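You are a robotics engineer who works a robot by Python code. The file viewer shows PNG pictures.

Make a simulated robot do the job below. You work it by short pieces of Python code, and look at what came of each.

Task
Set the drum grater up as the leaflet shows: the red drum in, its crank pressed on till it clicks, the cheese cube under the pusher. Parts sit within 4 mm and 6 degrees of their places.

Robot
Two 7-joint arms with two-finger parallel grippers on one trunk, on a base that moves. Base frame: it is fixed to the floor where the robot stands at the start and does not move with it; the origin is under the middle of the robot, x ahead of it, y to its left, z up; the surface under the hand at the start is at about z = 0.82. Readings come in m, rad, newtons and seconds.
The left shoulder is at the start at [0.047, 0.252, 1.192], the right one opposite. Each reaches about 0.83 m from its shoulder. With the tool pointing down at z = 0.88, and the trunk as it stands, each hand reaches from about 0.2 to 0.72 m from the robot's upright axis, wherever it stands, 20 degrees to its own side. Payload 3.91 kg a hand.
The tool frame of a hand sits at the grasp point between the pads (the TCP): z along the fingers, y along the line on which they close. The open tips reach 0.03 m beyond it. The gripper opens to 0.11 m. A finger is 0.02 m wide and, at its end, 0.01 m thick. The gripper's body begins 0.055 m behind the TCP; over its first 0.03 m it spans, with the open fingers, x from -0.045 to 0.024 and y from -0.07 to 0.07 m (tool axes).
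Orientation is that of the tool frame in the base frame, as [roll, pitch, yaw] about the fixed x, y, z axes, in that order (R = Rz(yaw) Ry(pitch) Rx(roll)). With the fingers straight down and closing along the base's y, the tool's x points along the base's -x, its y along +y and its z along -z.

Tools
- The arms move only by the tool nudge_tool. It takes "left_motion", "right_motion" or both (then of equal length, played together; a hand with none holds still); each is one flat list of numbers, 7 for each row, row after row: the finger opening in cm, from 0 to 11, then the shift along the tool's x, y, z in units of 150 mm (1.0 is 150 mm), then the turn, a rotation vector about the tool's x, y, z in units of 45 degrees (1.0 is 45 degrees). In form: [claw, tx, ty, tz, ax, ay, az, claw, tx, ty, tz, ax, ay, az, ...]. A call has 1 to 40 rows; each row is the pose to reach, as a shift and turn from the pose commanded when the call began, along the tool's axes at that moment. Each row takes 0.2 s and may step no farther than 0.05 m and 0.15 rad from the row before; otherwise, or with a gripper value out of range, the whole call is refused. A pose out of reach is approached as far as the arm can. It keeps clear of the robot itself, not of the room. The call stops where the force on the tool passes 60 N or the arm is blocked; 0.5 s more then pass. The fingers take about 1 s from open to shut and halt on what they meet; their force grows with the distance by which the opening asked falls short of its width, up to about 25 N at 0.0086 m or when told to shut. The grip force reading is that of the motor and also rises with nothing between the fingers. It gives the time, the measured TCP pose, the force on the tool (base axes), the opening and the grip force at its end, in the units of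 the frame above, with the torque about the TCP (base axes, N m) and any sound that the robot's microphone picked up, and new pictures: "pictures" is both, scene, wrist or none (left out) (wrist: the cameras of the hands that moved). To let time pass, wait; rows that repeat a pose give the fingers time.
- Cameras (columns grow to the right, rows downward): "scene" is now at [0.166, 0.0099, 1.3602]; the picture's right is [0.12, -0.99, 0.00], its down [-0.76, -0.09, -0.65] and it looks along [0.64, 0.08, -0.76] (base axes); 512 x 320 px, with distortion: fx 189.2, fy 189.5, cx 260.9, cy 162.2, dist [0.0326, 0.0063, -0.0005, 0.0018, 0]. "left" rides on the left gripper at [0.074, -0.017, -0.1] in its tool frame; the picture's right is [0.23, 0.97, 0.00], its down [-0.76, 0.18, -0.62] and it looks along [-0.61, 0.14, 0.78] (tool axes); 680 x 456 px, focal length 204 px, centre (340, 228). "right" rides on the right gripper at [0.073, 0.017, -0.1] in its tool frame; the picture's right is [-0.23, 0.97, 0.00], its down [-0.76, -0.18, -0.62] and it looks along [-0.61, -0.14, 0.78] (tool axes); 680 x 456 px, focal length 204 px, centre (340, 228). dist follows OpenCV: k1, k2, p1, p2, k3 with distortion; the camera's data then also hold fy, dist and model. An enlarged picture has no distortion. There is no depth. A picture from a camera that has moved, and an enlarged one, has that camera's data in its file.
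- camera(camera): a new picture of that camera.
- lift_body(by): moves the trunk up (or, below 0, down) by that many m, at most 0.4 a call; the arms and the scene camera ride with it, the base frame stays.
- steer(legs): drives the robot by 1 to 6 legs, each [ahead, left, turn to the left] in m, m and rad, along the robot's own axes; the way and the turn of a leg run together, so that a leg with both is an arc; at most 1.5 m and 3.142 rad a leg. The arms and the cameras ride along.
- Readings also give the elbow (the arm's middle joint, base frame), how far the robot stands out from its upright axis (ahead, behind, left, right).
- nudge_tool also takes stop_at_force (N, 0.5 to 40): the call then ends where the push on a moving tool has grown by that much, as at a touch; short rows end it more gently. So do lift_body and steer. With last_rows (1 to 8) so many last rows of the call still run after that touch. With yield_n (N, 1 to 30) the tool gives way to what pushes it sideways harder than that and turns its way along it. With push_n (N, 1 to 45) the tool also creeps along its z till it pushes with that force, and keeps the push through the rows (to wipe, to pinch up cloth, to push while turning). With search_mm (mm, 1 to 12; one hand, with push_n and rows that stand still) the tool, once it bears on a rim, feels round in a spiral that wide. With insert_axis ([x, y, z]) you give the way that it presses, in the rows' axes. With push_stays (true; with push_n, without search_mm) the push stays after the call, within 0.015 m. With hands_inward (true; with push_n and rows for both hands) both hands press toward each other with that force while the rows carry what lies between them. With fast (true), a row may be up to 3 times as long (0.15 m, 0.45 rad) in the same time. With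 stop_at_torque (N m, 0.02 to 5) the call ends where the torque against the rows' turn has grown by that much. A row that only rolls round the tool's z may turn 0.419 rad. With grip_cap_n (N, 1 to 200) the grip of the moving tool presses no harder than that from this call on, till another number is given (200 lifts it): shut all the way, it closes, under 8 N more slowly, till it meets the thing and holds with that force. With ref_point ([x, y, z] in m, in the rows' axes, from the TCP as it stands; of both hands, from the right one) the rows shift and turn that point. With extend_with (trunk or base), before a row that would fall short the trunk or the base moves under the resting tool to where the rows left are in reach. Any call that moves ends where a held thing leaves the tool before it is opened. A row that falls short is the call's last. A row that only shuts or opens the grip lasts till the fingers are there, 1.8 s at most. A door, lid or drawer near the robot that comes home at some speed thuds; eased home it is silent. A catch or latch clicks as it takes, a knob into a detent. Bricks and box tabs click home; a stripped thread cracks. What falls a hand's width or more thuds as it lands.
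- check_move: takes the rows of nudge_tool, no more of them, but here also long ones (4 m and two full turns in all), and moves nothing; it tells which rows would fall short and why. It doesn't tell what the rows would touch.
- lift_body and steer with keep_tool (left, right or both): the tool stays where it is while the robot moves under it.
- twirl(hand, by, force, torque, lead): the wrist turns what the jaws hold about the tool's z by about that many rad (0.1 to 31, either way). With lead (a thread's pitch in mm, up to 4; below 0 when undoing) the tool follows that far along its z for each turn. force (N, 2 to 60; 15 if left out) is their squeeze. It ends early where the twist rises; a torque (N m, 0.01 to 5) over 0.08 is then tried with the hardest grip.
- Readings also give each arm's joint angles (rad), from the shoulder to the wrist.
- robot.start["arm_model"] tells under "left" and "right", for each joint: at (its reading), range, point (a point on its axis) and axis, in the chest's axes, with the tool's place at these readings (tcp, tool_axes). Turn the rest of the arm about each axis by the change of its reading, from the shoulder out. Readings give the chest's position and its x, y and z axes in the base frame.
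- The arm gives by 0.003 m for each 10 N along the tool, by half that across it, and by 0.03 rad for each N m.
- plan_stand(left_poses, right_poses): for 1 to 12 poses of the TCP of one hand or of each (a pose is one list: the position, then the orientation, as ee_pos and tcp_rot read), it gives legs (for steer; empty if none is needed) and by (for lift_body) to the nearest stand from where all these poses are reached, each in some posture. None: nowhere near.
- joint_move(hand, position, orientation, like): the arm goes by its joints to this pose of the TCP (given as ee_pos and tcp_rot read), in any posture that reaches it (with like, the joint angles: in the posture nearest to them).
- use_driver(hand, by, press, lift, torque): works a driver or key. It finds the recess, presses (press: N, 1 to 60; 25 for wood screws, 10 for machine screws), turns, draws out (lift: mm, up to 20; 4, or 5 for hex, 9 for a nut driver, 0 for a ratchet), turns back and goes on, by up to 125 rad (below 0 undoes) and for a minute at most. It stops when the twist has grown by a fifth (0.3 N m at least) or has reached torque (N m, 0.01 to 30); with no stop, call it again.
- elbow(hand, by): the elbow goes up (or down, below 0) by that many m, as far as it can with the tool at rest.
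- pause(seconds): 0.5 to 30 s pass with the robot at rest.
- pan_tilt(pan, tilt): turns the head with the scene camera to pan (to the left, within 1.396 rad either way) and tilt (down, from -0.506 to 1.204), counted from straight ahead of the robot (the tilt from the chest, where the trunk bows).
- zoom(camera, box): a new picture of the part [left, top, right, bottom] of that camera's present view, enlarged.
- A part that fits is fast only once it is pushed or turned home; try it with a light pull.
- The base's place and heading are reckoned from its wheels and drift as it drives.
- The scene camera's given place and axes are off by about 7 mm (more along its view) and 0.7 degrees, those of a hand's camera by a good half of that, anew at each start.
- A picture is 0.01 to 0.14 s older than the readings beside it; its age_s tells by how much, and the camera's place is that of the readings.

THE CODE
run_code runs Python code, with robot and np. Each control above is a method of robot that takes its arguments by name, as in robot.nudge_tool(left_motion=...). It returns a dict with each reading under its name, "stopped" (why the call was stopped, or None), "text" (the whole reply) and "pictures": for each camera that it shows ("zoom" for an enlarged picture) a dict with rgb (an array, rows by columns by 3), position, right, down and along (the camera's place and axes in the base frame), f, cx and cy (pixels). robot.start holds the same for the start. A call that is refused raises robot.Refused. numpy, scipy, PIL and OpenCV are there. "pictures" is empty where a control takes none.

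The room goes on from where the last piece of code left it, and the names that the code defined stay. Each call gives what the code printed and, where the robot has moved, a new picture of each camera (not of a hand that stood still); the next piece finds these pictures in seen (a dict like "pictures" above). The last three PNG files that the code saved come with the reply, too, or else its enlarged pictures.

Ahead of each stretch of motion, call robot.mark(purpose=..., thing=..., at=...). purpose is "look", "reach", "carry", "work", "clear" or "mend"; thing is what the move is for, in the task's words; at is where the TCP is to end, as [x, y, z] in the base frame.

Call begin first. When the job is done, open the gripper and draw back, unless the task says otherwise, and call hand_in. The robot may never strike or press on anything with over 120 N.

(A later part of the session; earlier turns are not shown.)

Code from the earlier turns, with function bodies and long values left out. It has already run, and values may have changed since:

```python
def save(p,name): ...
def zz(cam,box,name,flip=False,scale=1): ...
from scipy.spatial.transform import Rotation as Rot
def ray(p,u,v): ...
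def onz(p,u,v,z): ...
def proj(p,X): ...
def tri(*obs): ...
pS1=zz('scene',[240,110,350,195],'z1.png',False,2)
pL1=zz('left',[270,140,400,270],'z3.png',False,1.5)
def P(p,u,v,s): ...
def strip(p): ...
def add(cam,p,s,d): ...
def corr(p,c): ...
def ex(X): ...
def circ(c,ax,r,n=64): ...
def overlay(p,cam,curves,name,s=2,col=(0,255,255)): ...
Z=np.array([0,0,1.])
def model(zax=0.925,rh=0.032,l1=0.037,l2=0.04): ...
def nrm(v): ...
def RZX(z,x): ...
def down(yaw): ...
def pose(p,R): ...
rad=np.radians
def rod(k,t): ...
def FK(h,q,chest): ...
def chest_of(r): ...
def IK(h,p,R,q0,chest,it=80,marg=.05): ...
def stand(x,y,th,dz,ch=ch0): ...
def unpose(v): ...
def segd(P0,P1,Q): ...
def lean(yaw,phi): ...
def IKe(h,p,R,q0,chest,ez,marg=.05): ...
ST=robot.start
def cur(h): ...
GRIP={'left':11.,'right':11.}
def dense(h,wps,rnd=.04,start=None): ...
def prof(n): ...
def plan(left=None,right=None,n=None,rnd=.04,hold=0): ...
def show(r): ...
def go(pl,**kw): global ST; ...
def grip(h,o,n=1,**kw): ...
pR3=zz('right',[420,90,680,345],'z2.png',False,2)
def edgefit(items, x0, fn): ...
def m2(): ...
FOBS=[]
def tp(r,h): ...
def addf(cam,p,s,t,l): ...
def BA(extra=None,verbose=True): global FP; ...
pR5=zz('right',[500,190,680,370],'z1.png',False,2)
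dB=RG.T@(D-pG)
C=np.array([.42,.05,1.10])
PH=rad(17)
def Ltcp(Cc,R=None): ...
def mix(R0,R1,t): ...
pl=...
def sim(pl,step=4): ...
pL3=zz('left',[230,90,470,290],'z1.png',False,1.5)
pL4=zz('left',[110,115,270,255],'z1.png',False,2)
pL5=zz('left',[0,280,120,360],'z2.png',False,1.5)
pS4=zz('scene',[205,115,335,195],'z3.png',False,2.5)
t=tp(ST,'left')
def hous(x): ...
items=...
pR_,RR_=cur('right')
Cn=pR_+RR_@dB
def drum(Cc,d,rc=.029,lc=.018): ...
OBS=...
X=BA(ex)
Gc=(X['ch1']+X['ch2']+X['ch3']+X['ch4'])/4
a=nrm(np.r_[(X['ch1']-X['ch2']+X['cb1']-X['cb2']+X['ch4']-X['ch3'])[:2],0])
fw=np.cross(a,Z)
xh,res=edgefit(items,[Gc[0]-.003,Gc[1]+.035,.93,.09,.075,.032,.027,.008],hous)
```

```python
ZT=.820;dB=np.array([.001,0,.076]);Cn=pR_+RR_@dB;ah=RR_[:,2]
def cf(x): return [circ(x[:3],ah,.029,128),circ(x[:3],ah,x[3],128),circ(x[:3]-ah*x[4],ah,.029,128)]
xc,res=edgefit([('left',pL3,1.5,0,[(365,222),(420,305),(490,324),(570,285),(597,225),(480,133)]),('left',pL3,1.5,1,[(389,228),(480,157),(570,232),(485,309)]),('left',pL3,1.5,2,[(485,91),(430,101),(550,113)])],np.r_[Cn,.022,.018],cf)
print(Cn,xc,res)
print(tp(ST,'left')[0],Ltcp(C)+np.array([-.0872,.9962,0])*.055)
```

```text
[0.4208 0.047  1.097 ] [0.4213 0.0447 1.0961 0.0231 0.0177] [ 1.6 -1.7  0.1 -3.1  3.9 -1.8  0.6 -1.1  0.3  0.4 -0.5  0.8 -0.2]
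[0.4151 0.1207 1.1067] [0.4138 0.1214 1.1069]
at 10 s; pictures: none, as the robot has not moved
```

```python
EST={h:cur(h) for h in GRIP}
EST['left']=((cur('left')[0]+pl[1]['left'][-1][0])/2,mix(cur('left')[1],pl[1]['left'][-1][1],.5))
EST['right']=((cur('right')[0]+pl[1]['right'][-1][0])/2,mix(cur('right')[1],pl[1]['right'][-1][1],.5))
def rd(h): return np.array(ST[h+'_ee_pos']),Rot.from_euler('xyz',ST[h+'_tcp_rot']).as_matrix()
def cur(h): return EST[h]
def go(pl,reset=False,**kw):
    global ST
    m=pl[0] if isinstance(pl,tuple) else pl
    r=robot.nudge_tool(**m,**kw);ST={**ST,**r}
    for h in GRIP:
        p,R=EST[h];v=m.get(h+'_motion')
        if v is not None:
            GRIP[h]=v[-7];p=p+R@np.array(v[-6:-3])*.15;R=R@Rot.from_rotvec(np.array(v[-3:])*np.pi/4).as_matrix()
        pr,Rr=rd(h)
        if v is not None and (r['stopped'] or reset or np.linalg.norm(pr-p)>.006): EST[h]=(pr,Rr)
        else: EST[h]=(p+.3*(pr-p),mix(R,Rr,.3))
        print(h,'read-pred',(pr-p).round(4),Rot.from_matrix(Rr@R.T).as_rotvec().round(3))
    show(r);return r
def show(r):
    print('stopped:',r['stopped'])
    print('\n'.join(l for l in r['text'].split('\n') if not l.startswith(('trunk','chest','head','stands','left joints allow','right joints allow'))))
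Cn=np.array([.4208,.046,1.0975]);ah=nrm([-.0868,.9962,-.002])
RL=RZX(-ah*np.cos(PH)-Z*np.sin(PH),Z)
pT=Cn-.007*ah-.0237*RL[:,2]
robot.mark(purpose='reach',thing='red drum (its collar, hand to hand)',at=list(map(float,pT)))
r=go(plan(left=[(pT,RL,7.2)],n=4),pictures='both')
pS5=zz('scene',[225,120,325,185],'z1.png',False,2)
pL6=zz('left',[240,100,440,270],'z2.png',False,1.5)
```

```text
left read-pred [-0.0031 -0.0007  0.0009] [-0.002  0.001 -0.001]
right read-pred [ 0.0001  0.0004 -0.0011] [-0.002 -0.001 -0.   ]
stopped: None
clock: 11.0
left_ee_pos: [0.4163, 0.0609, 1.1053]
left_tcp_rot: [3.139, -1.278, -1.482]
left_contact_force: [-0.4, -0.5, 0.2]
left_wrist_torque: [-0.01, 0.0, 0.02]
left_opening: 0.0716
left_finger_force: 0.2
left_joint angles: [1.808, 0.986, -1.532, 2.157, 2.302, -0.417, 2.269]
left_elbow: [0.2526, 0.5125, 1.1698]
right_ee_pos: [0.4283, -0.0287, 1.0973]
right_tcp_rot: [1.575, 0.002, -3.055]
right_contact_force: [-0.2, -0.3, -0.6]
right_wrist_torque: [0.01, 0.01, 0.05]
right_opening: 0.0505
right_finger_force: 24.4
right_joint angles: [1.222, 0.73, -0.956, 1.946, -0.775, 0.705, -2.731]
right_elbow: [0.2599, -0.4542, 1.033]
robot x, y, heading: [0.0026, -0.0008, -0.003]
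at 11 s; pictures: scene, left, z1.png, z2.png
```

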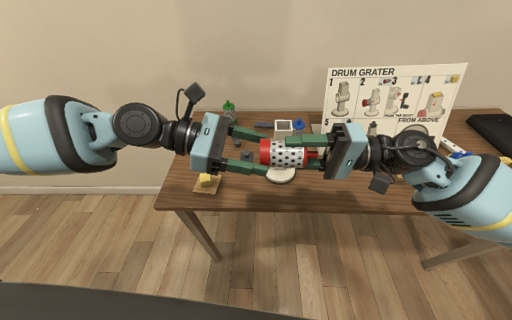

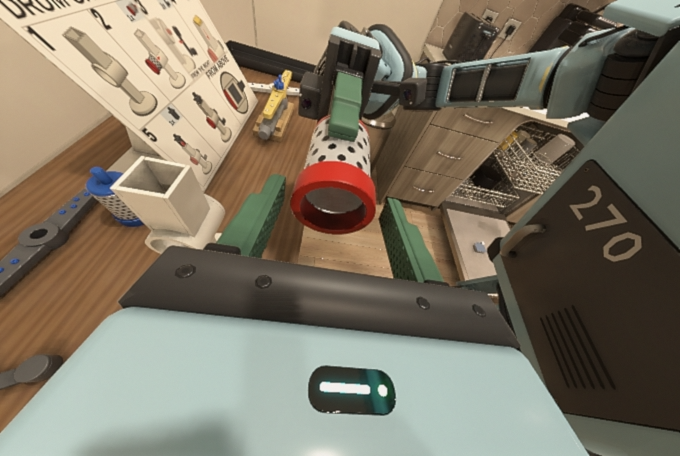

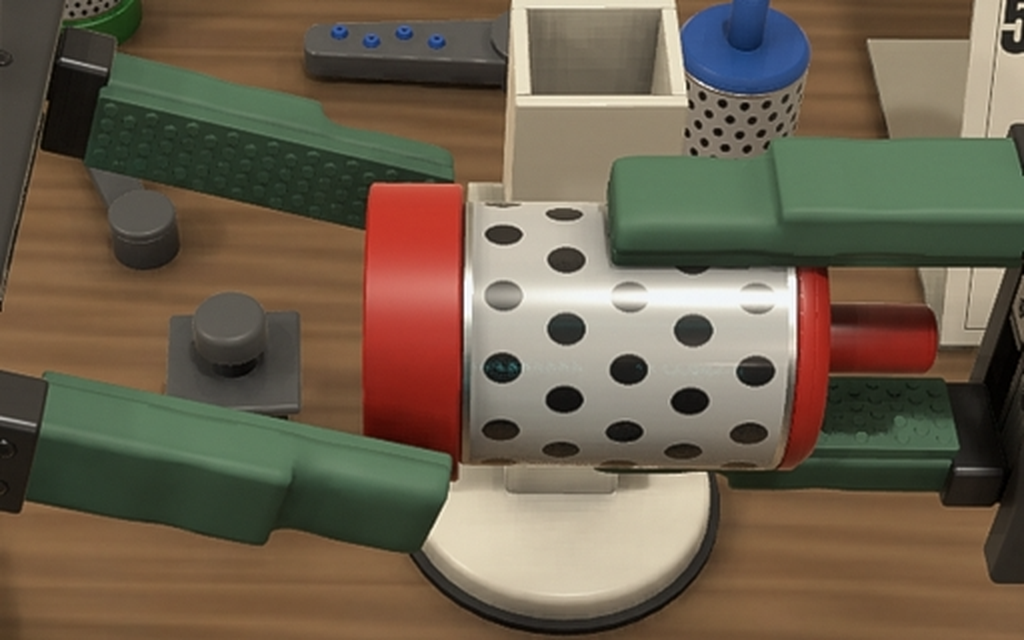

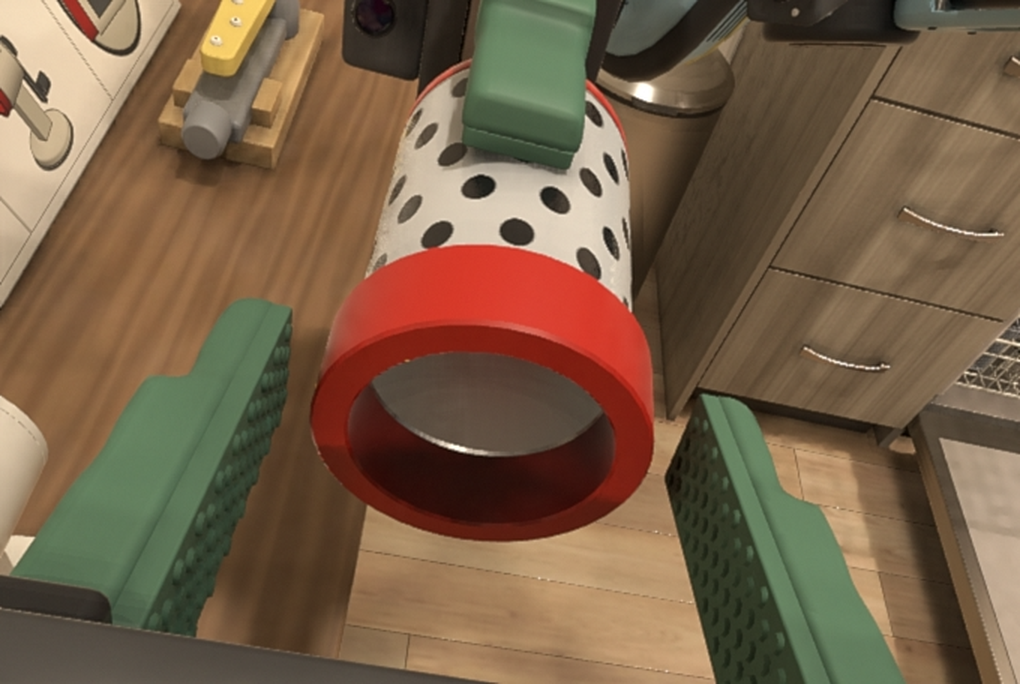

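```python
r=grip('left',0)
print(ST['left_opening'])
if ST['left_opening']>.05:
    robot.mark(purpose='clear',thing='red drum (right hand lets go)',at=list(map(float,cur('right')[0])))
    r=grip('right',7.0,pictures='both')
pS6=zz('scene',[225,120,325,185],'z1.png',False,2)
pL7=zz('left',[240,100,440,270],'z2.png',False,1.5)
```

```text
left read-pred [ 0.0001 -0.0006  0.0009] [-0.001 -0.     0.001]
right read-pred [-0.      0.0003 -0.0008] [-0.001 -0.001  0.002]
stopped: None
clock: 12.1
left_ee_pos: [0.4186, 0.0608, 1.1056]
left_tcp_rot: [3.141, -1.278, -1.482]
left_contact_force: [1.7, 0.1, 0.1]
left_mean force: [1.07, 0.06, 0.01]
left_wrist_torque: [0.03, -0.01, 0.01]
left_opening: 0.0569
left_finger_force: 25.3
left_joint angles: [1.808, 0.986, -1.534, 2.155, 2.3, -0.415, 2.271]
left_elbow: [0.2526, 0.5125, 1.1698]
right_ee_pos: [0.4282, -0.0287, 1.0973]
right_tcp_rot: [1.575, 0.002, -3.053]
right_contact_force: [-1.1, -0.5, -0.4]
right_mean force: [-1.08, -0.17, -0.72]
right_wrist_torque: [-0.03, 0.01, 0.08]
right_opening: 0.0505
right_finger_force: 24.6
right_joint angles: [1.222, 0.728, -0.956, 1.944, -0.773, 0.709, -2.733]
right_elbow: [0.26, -0.4551, 1.0272]
robot x, y, heading: [0.0026, -0.0008, -0.003]
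0.0569
left read-pred [-0.0004 -0.0005  0.0009] [-0.    -0.     0.001]
right read-pred [-0.0002  0.0002 -0.0005] [-0.     0.001 -0.007]
stopped: None
clock: 12.8
left_ee_pos: [0.4181, 0.0607, 1.1058]
left_tcp_rot: [3.141, -1.277, -1.482]
left_contact_force: [-0.5, 0.1, -0.3]
left_mean force: [0.36, 0.29, 0.01]
left_wrist_torque: [0.04, 0.04, -0.03]
left_opening: 0.0569
left_finger_force: 25.4
left_joint angles: [1.812, 0.986, -1.536, 2.157, 2.299, -0.415, 2.274]
left_elbow: [0.254, 0.5146, 1.1675]
right_ee_pos: [0.428, -0.0287, 1.0973]
right_tcp_rot: [1.574, 0.001, -3.061]
right_contact_force: [-0.2, 0.0, 0.4]
right_mean force: [-0.51, -0.21, -0.3]
right_wrist_torque: [0.02, 0.0, -0.03]
right_opening: 0.0699
right_finger_force: 0.1
right_joint angles: [1.222, 0.731, -0.958, 1.951, -0.778, 0.696, -2.728]
right_elbow: [0.2577, -0.4565, 1.0355]
robot x, y, heading: [0.0026, -0.0008, -0.003]
at 13 s; pictures: scene, right, left, z1.png, z2.png
```

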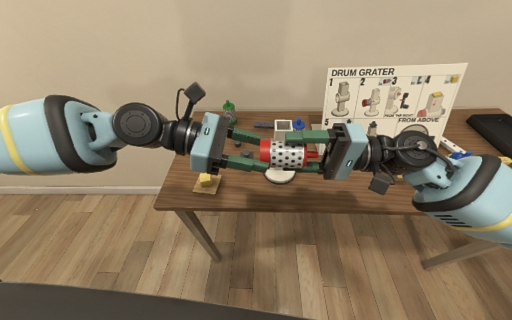

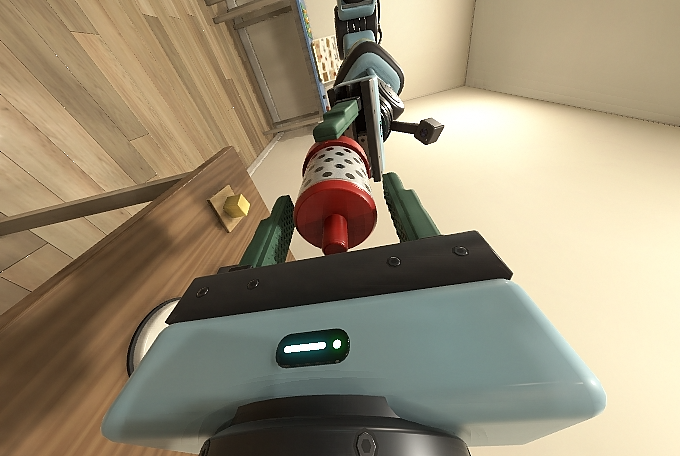

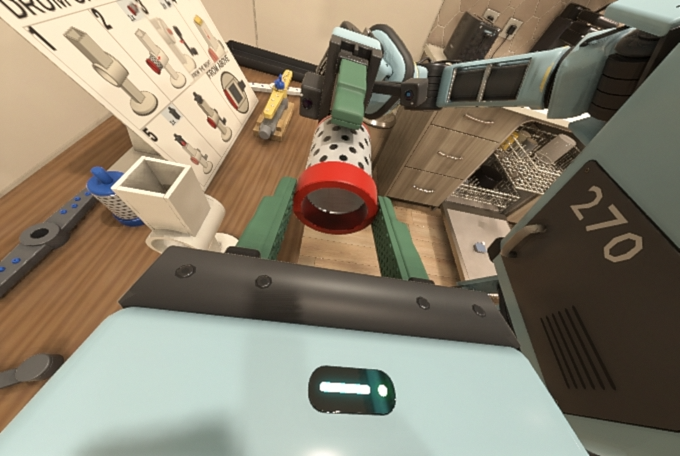

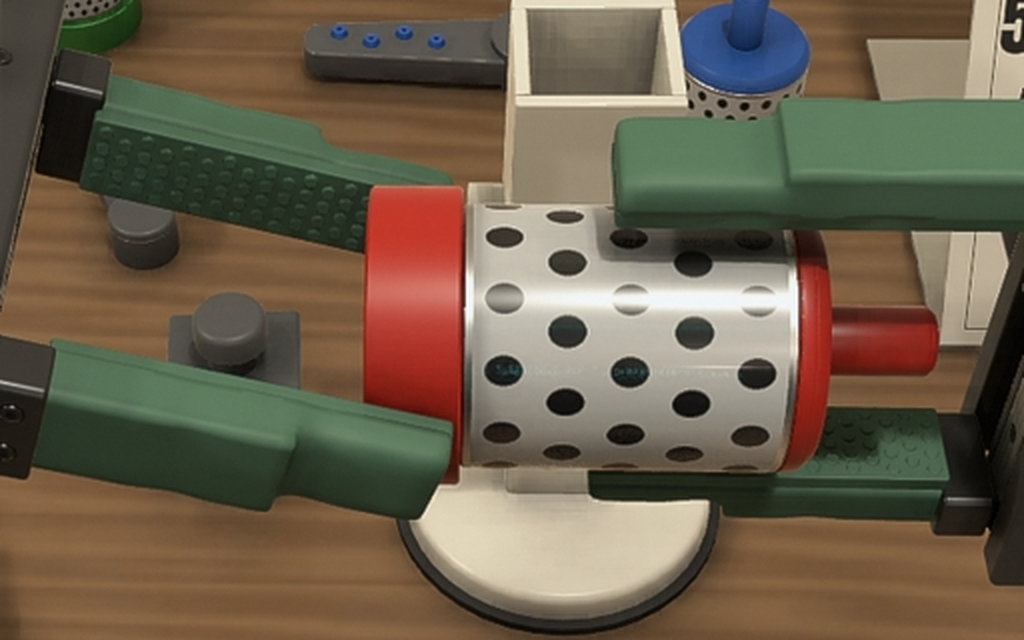

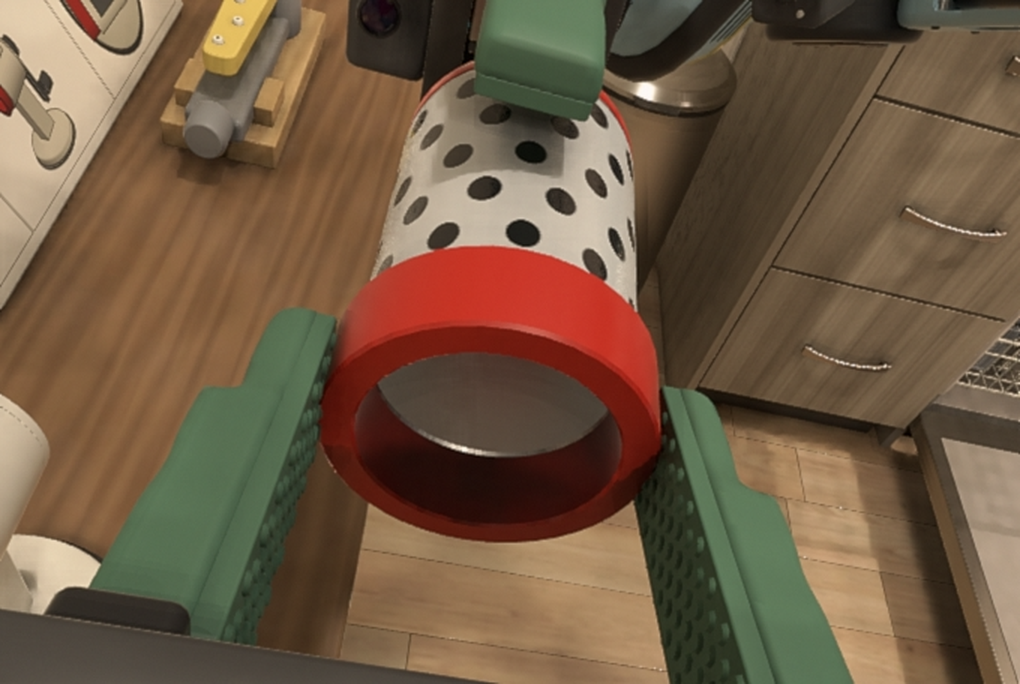

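```python
pl_,Rl_=cur('left');dC=Rl_.T@(np.array([.420,.046,1.0975])-pl_);dD=Rl_.T@(-ah);print('drum in left tool',dC,dD)
pr_,Rr_=cur('right')
plR=plan(right=[(pr_-ah*.035,Rr_,7.0),(np.array([.435,-.12,1.13]),down(rad(21)),5.0)],rnd=.04)
n=len(plR[0]['right_motion'])//7
plL=plan(left=[(pl_+ah*.15-fw*.015,Rl_)],n=7,hold=n-7)
pl=({**plR[0],**plL[0]},{**plR[1],**plL[1]})
print(n,robot.check_move(**pl[0])['text']);sim(pl)
for i in range(6): print(i,(pl[1]['left'][i][0]-pl_)@ah-(pl[1]['right'][i][0]-pr_)@ah,Rot.from_matrix(pl[1]['right'][i][1]@Rr_.T).magnitude())
```

```text
drum in left tool [-0.003  -0.0003  0.0167] [0.2915 0.0006 0.9566]
16 every row is in reach
right 0 0.0 [ 0.43  -0.044  1.098] [ 1.2   0.76 -0.93  1.94 -0.75  0.74 -2.76] elb [ 0.25 -0.46  1.03] wr [ 0.45 -0.23  1.1 ]
right 4 0.0 [ 0.432 -0.078  1.106] [ 1.51  0.86 -1.07  1.95 -0.94  0.95 -2.5 ] elb [ 0.27 -0.49  1.11] wr [ 0.46 -0.25  1.18]
right 8 0.0 [ 0.433 -0.095  1.116] [ 1.82  0.79 -1.22  1.92 -1.15  1.27 -2.29] elb [ 0.3  -0.47  1.17] wr [ 0.45 -0.22  1.26]
right 12 0.0 [ 0.434 -0.112  1.125] [ 2.04  0.65 -1.35  1.88 -1.28  1.61 -2.19] elb [ 0.33 -0.43  1.23] wr [ 0.44 -0.15  1.31]
right 15 0.0 [ 0.435 -0.12   1.13 ] [ 2.13  0.57 -1.42  1.86 -1.33  1.76 -2.17] elb [ 0.34 -0.41  1.26] wr [ 0.43 -0.12  1.32]
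left 0 0.0 [0.416 0.073 1.105] [ 1.78  1.02 -1.51  2.16  2.33 -0.45  2.23] elb [0.24 0.52 1.17] wr [0.4  0.25 1.16]
left 4 0.0 [0.396 0.182 1.105] [ 1.62  1.33 -1.34  2.17  2.6  -0.7   1.91] elb [0.15 0.57 1.17] wr [0.38 0.36 1.16]
left 8 0.0 [0.39  0.209 1.105] [ 1.6   1.4  -1.32  2.15  2.66 -0.77  1.84] elb [0.13 0.58 1.17] wr [0.37 0.39 1.16]
left 12 0.0 [0.39  0.209 1.105] [ 1.6   1.4  -1.32  2.15  2.66 -0.77  1.84] elb [0.13 0.58 1.17] wr [0.37 0.39 1.16]
left 15 0.0 [0.39  0.209 1.105] [ 1.6   1.4  -1.32  2.15  2.66 -0.77  1.84] elb [0.13 0.58 1.17] wr [0.37 0.39 1.16]
0 0.027272418237326856 0.0016291947410719569
1 0.07012071334342579 0.043330154411629095
2 0.10461025152012973 0.15771720208702358
3 0.13783123822568755 0.2763636804489048
4 0.17140273710552034 0.3978350749622591
5 0.19437401447558844 0.5164815533241406
at 13 s; pictures: scene
```

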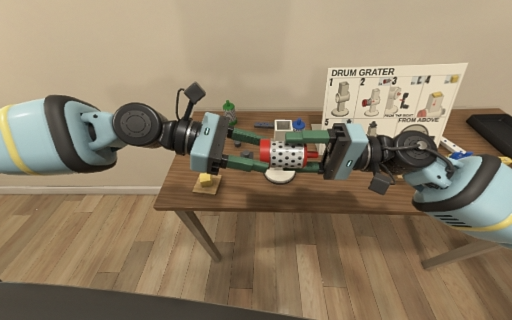

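```python
plL=plan(left=[(pl_+ah*.135-fw*.01,Rl_)],n=6,hold=n-6)
pl=({**plR[0],**plL[0]},{**plR[1],**plL[1]})
robot.mark(purpose='clear',thing='red drum (hands part)',at=[.435,-.12,1.13])
r=go(pl)
pL8=zz('left',[60,60,300,260],'z1.png',False,1.5)
```

```text
left read-pred [-0.0006 -0.     -0.0003] [-0.001 -0.     0.001]
right read-pred [-0.0009  0.0005 -0.0006] [ 0.001 -0.003  0.   ]
stopped: None
clock: 16.8
left_ee_pos: [0.3961, 0.1945, 1.1046]
left_tcp_rot: [3.141, -1.278, -1.482]
left_contact_force: [0.8, -0.4, 0.5]
left_wrist_torque: [0.07, -0.01, 0.01]
left_opening: 0.0569
left_finger_force: 24.9
left_joint angles: [1.587, 1.36, -1.295, 2.155, 2.616, -0.74, 1.89]
left_elbow: [0.1421, 0.5719, 1.1668]
right_ee_pos: [0.4341, -0.1195, 1.1294]
right_tcp_rot: [-3.141, 0.003, -2.775]
right_contact_force: [0.7, -0.2, -0.3]
right_wrist_torque: [-0.01, 0.0, -0.02]
right_opening: 0.0505
right_finger_force: 0.1
right_joint angles: [2.128, 0.564, -1.421, 1.868, -1.335, 1.761, -2.168]
right_elbow: [0.3396, -0.4048, 1.2549]
robot x, y, heading: [0.0026, -0.0008, -0.003]
at 17 s; pictures: scene, right, left, z1.png
```

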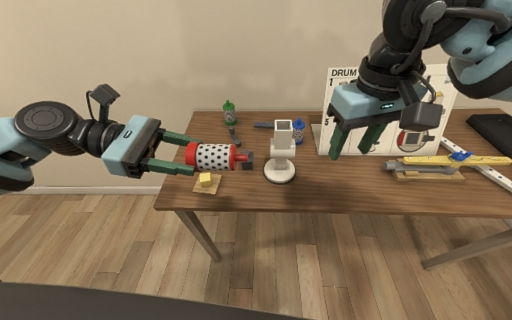

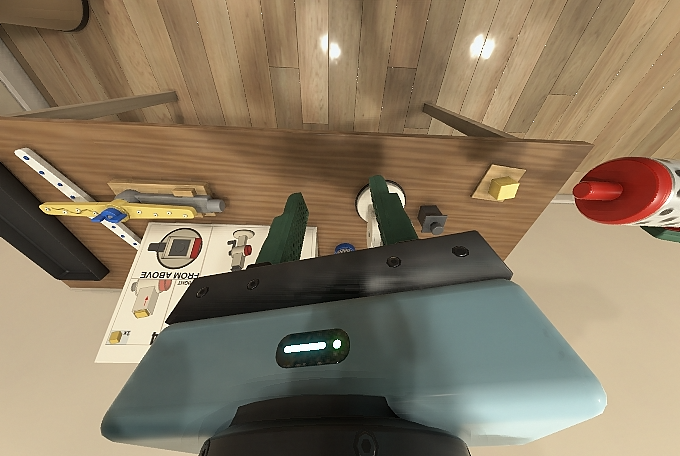

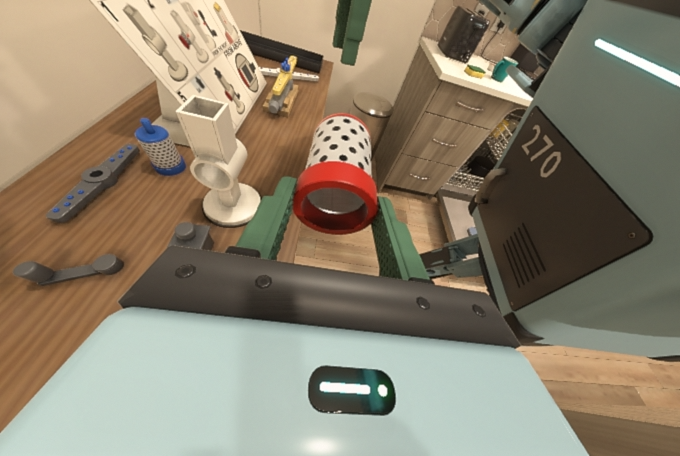

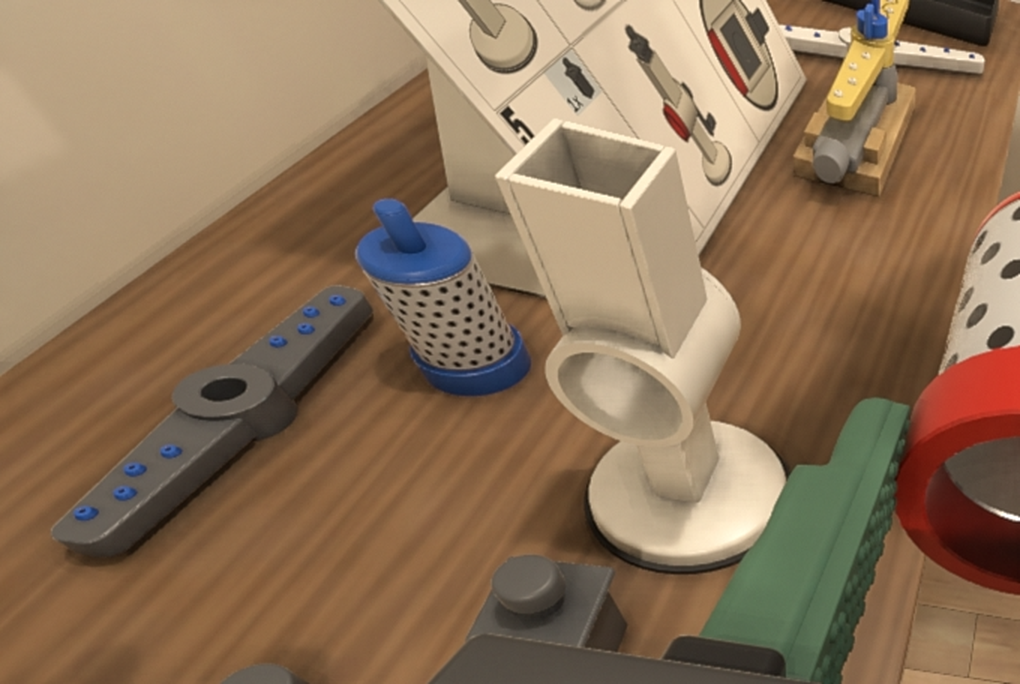

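```python
pL9=zz('left',[5,225,135,310],'z1.png',False,1.5)
pR7=zz('right',[405,150,540,245],'z2.png',False,1.5)
pS7=zz('scene',[150,120,260,190],'z3.png',False,2)
TL7=cur('left')
```

```text
at 17 s; pictures: z1.png, z2.png, z3.png
```

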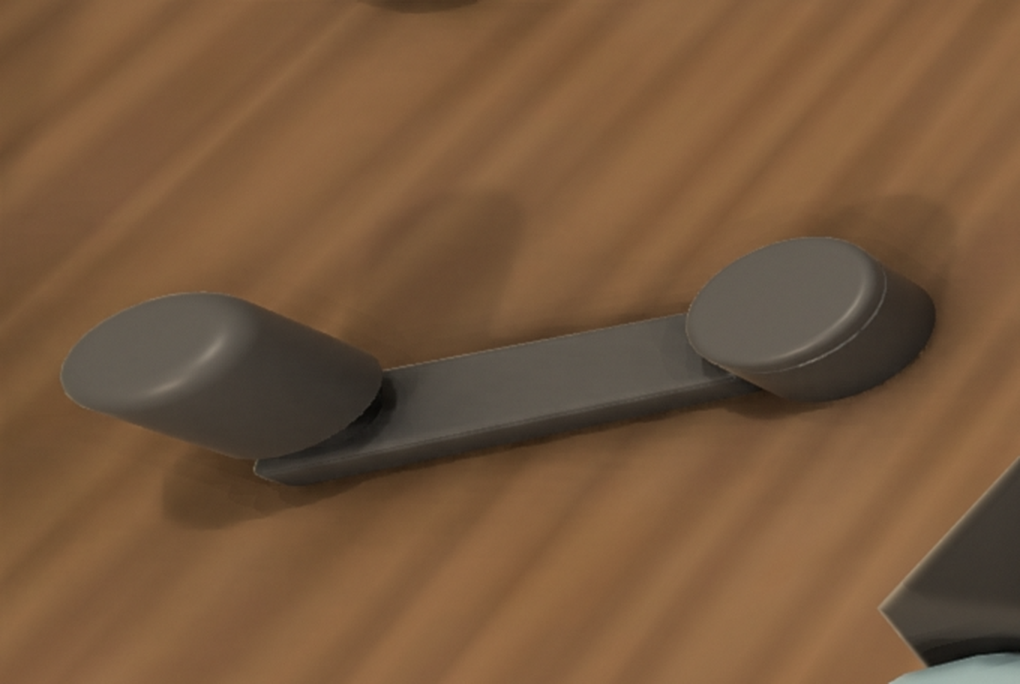

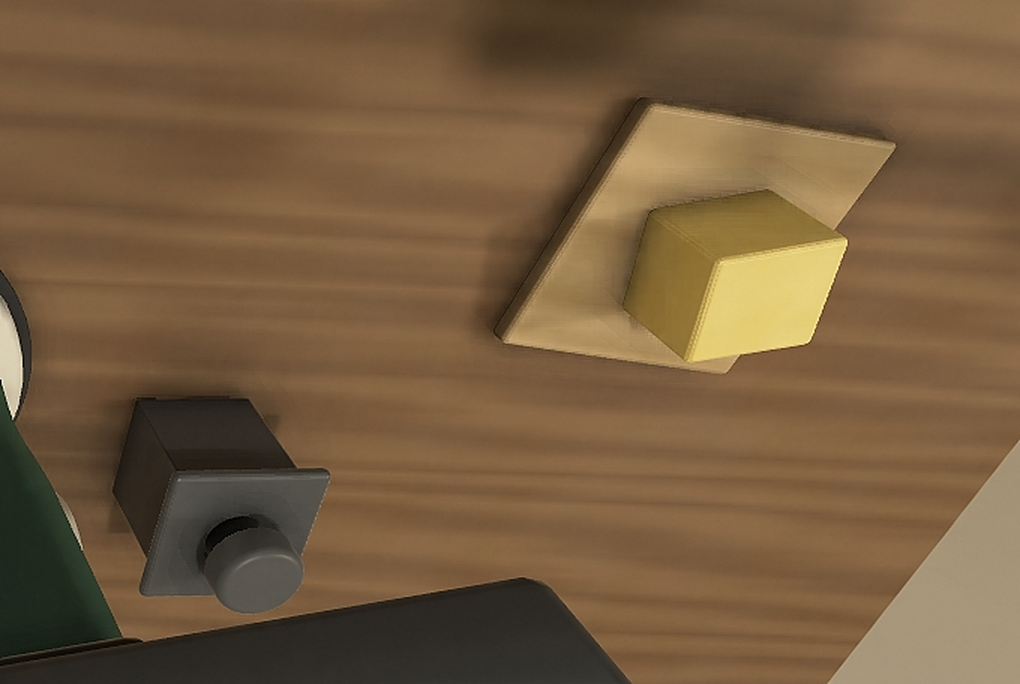

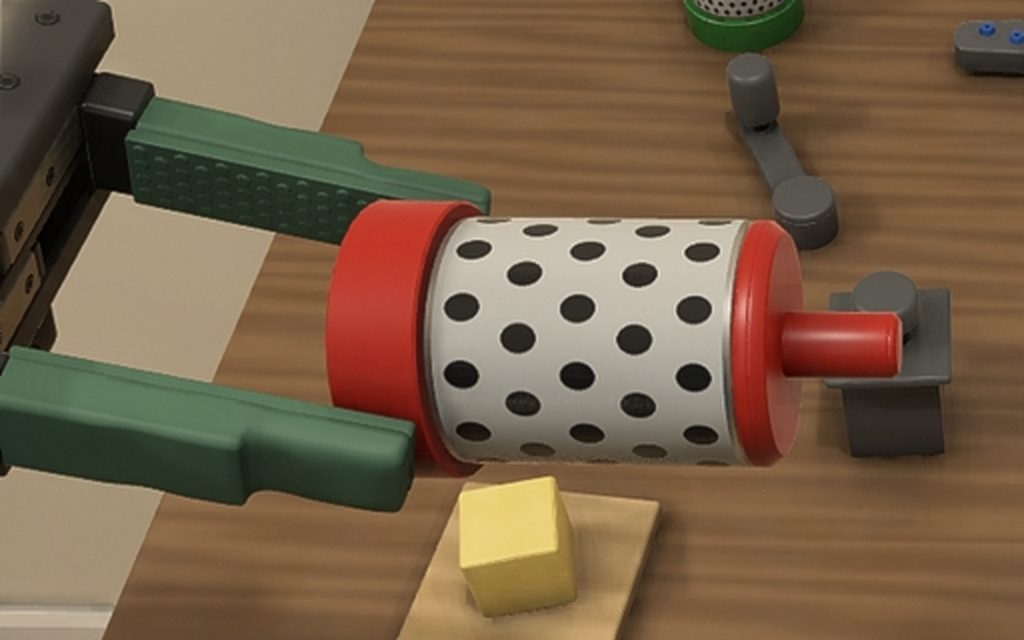

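```python
add('left',pL8,1.5,dict(ch1=(634,209),ch2=(675,149),ch3=(555,120),ch4=(497,175),cb1=(672,358),cb2=(707,298),bsp=(389,208),d1=(85,510),d2=(125,490),d3=(135,466),d4=(170,448),puk=(524,578)))
add('left',pL9,1.5,dict(hub=(780,302),knob=(147,349)))
add('left',pL5,1.5,dict(hub=(655,294)))
add('right',pR7,1.5,dict(b1=(896,145),b2=(652,103),b3=(503,342),c1=(848,240),c2=(719,261),c3=(689,362),c4=(810,343),pu1=(330,474),pu2=(177,476),pb1=(247,399),pb2=(137,399),puk=(260,585)))
X=BA(ex)
X0=dict(X)
robot.mark(purpose='reach',thing='crank',at=[.716,.183,.86])
r=robot.steer(legs=[[.152,.10,.19]]);ST={**ST,**r};print(r['text'])
EST={h:rd(h) for h in GRIP}
```

```text
{'scene': array([ 0.0016, -0.008 , -0.0047,  0.0012, -0.0158,  0.0074]), 'left': array([ 0.0027, -0.0024,  0.0015, -0.0018,  0.0033, -0.0055]), 'right': array([ 0.0032,  0.0037, -0.0087,  0.0043,  0.0024,  0.0011])} [0.0094 0.0003 0.0287]
b1 [0.4742 0.2866 0.8253] [('s', 0.4), ('l', 0.3), ('r', 0.2)]
b2 [0.4726 0.2081 0.8255] [('s', 0.1), ('l', 0.9), ('r', 0.6)]
b3 [0.5514 0.2072 0.8256] [('s', 0.6), ('l', 0.6), ('r', 0.4)]
bsp [ 0.7663 -0.0536  0.9277] [('l', 1.4), ('s', 0.4), ('l', 2.8)]
c1 [0.4914 0.2573 0.8607] [('s', 0.8), ('l', 0.7), ('r', 0.1)]
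c2 [0.502  0.2248 0.8611] [('s', 3.2), ('l', 0.5), ('r', 0.6)]
c3 [0.5336 0.2366 0.8612] [('s', 1.0), ('l', 0.9), ('r', 0.2)]
c4 [0.523  0.2684 0.861 ] [('s', 1.5), ('l', 0.3), ('r', 0.4)]
cb1 [0.5724 0.0243 0.9552] [('s', 0.2), ('r', 1.3), ('r', 0.8), ('l', 0.4), ('l', 2.2)]
cb2 [ 0.5771 -0.0218  0.9554] [('s', 0.6), ('r', 0.8), ('r', 0.5), ('l', 2.0), ('l', 2.7)]
ch1 [0.572  0.0255 1.0287] [('r', 1.0), ('l', 0.9), ('s', 3.2), ('l', 5.0)]
ch2 [ 0.5773 -0.0216  1.0282] [('r', 0.7), ('l', 2.0), ('s', 0.2), ('l', 3.1)]
ch3 [ 0.6238 -0.0167  1.0284] [('r', 0.3), ('l', 1.7), ('s', 0.6), ('l', 3.3)]
ch4 [0.6179 0.0308 1.0294] [('l', 1.9), ('s', 0.8), ('l', 4.0)]
co1 [0.5845 0.0206 0.8384] [('s', 1.9), ('r', 0.3), ('r', 0.9)]
co2 [ 0.5882 -0.0168  0.8391] [('s', 1.0), ('r', 0.2), ('r', 0.5)]
d1 [0.8326 0.1173 0.8442] [('s', 0.4), ('l', 0.8), ('l', 0.3)]
d2 [0.8267 0.1025 0.8453] [('s', 0.4), ('l', 1.0), ('l', 0.4)]
d3 [0.835  0.088  0.8443] [('s', 0.2), ('l', 0.1)]
d4 [0.8303 0.0737 0.8446] [('s', 0.5), ('l', 1.1), ('l', 0.4)]
hub [0.7056 0.1829 0.8466] [('s', 2.6), ('l', 1.7), ('l', 1.0), ('l', 1.2)]
knob [0.7676 0.2161 0.8645] [('s', 0.6), ('l', 2.5), ('l', 0.4)]
lf [ 0.689  -0.1418  0.8219] [('s', 0.3), ('r', 0.2), ('l', 0.4), ('r', 0.9)]
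pb1 [0.5859 0.138  0.8208] [('s', 0.8), ('l', 0.5), ('r', 0.4), ('r', 0.4)]
pb2 [0.5919 0.1014 0.8204] [('s', 0.8), ('l', 1.4), ('r', 1.4), ('r', 2.2)]
pu1 [0.5802 0.1422 0.8716] [('s', 1.2), ('l', 1.4), ('r', 0.7), ('r', 0.6)]
pu2 [0.587  0.0962 0.8722] [('s', 0.6), ('l', 0.5), ('r', 0.4)]
puk [0.6051 0.1219 0.8962] [('s', 1.3), ('l', 2.7), ('l', 0.9), ('r', 2.5)]
sp [ 0.5602 -0.1652  0.9273] [('s', 0.2), ('r', 0.8), ('l', 2.0), ('r', 0.6)]
fingers [ 1.5 -2.   0.1 -0.7 -5.2 -3.9 -4.  -0.2 -4.4  2.3 -4.2 -5.9  1.3 -0.7  4.3 -2.5  4.3  2.1  2.4  3.3  1.9  2.7 -0.1 -0.4 -1.4  0.2 -1.  -2.6]
clock: 18.7
left_ee_pos: [0.4985, 0.3715, 1.1033]
left_tcp_rot: [3.136, -1.275, -1.296]
left_contact_force: [0.2, -0.8, 0.0]
left_wrist_torque: [0.04, 0.01, 0.04]
left_opening: 0.0569
left_finger_force: 24.5
left_joint angles: [1.587, 1.36, -1.297, 2.155, 2.616, -0.74, 1.888]
left_elbow: [0.1794, 0.6946, 1.1647]
right_ee_pos: [0.5918, 0.0711, 1.13]
right_tcp_rot: [3.141, 0.0, -2.597]
right_contact_force: [0.9, 0.0, -0.1]
right_wrist_torque: [0.0, 0.01, -0.01]
right_opening: 0.0505
right_finger_force: 0.1
right_joint angles: [2.126, 0.564, -1.421, 1.868, -1.335, 1.761, -2.168]
right_elbow: [0.5467, -0.2259, 1.2545]
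trunk travel left (down, up): [-0.45, 0.065]
robot x, y, heading: [0.1418, 0.1132, 0.176]
stands out: [0.484, 0.28, 0.642, 0.469]
chest position: [0.1717, 0.1164, 1.198]
chest axes: [[0.9202, 0.1674, -0.3537], [-0.1792, 0.9838, -0.0006], [0.3479, 0.0639, 0.9353]]
head pan, tilt: [0.12, 0.869]
at 19 s; pictures: scene, right, left
```

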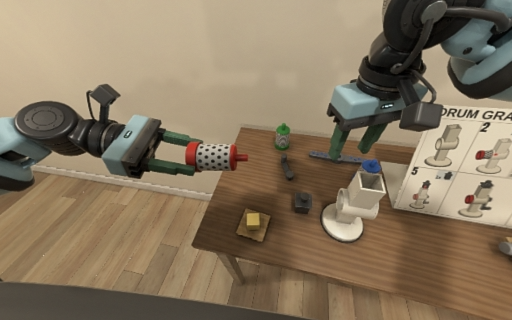

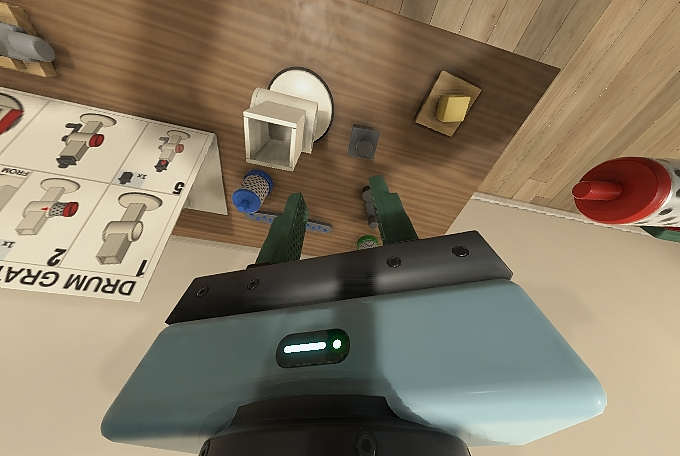

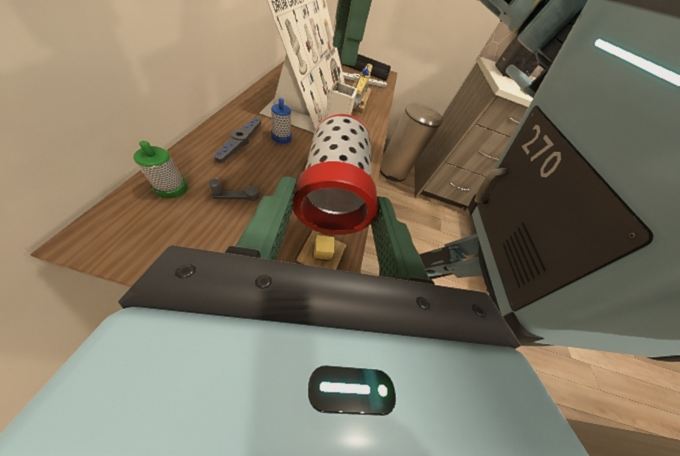

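```python
pS8=zz('scene',[270,140,400,245],'z1.png',False,2.5)
pR8=zz('right',[230,55,480,235],'z2.png',False,2)
pL10=zz('left',[195,80,375,270],'z3.png',False,2)
```

```text
at 19 s; pictures: z1.png, z2.png, z3.png
```

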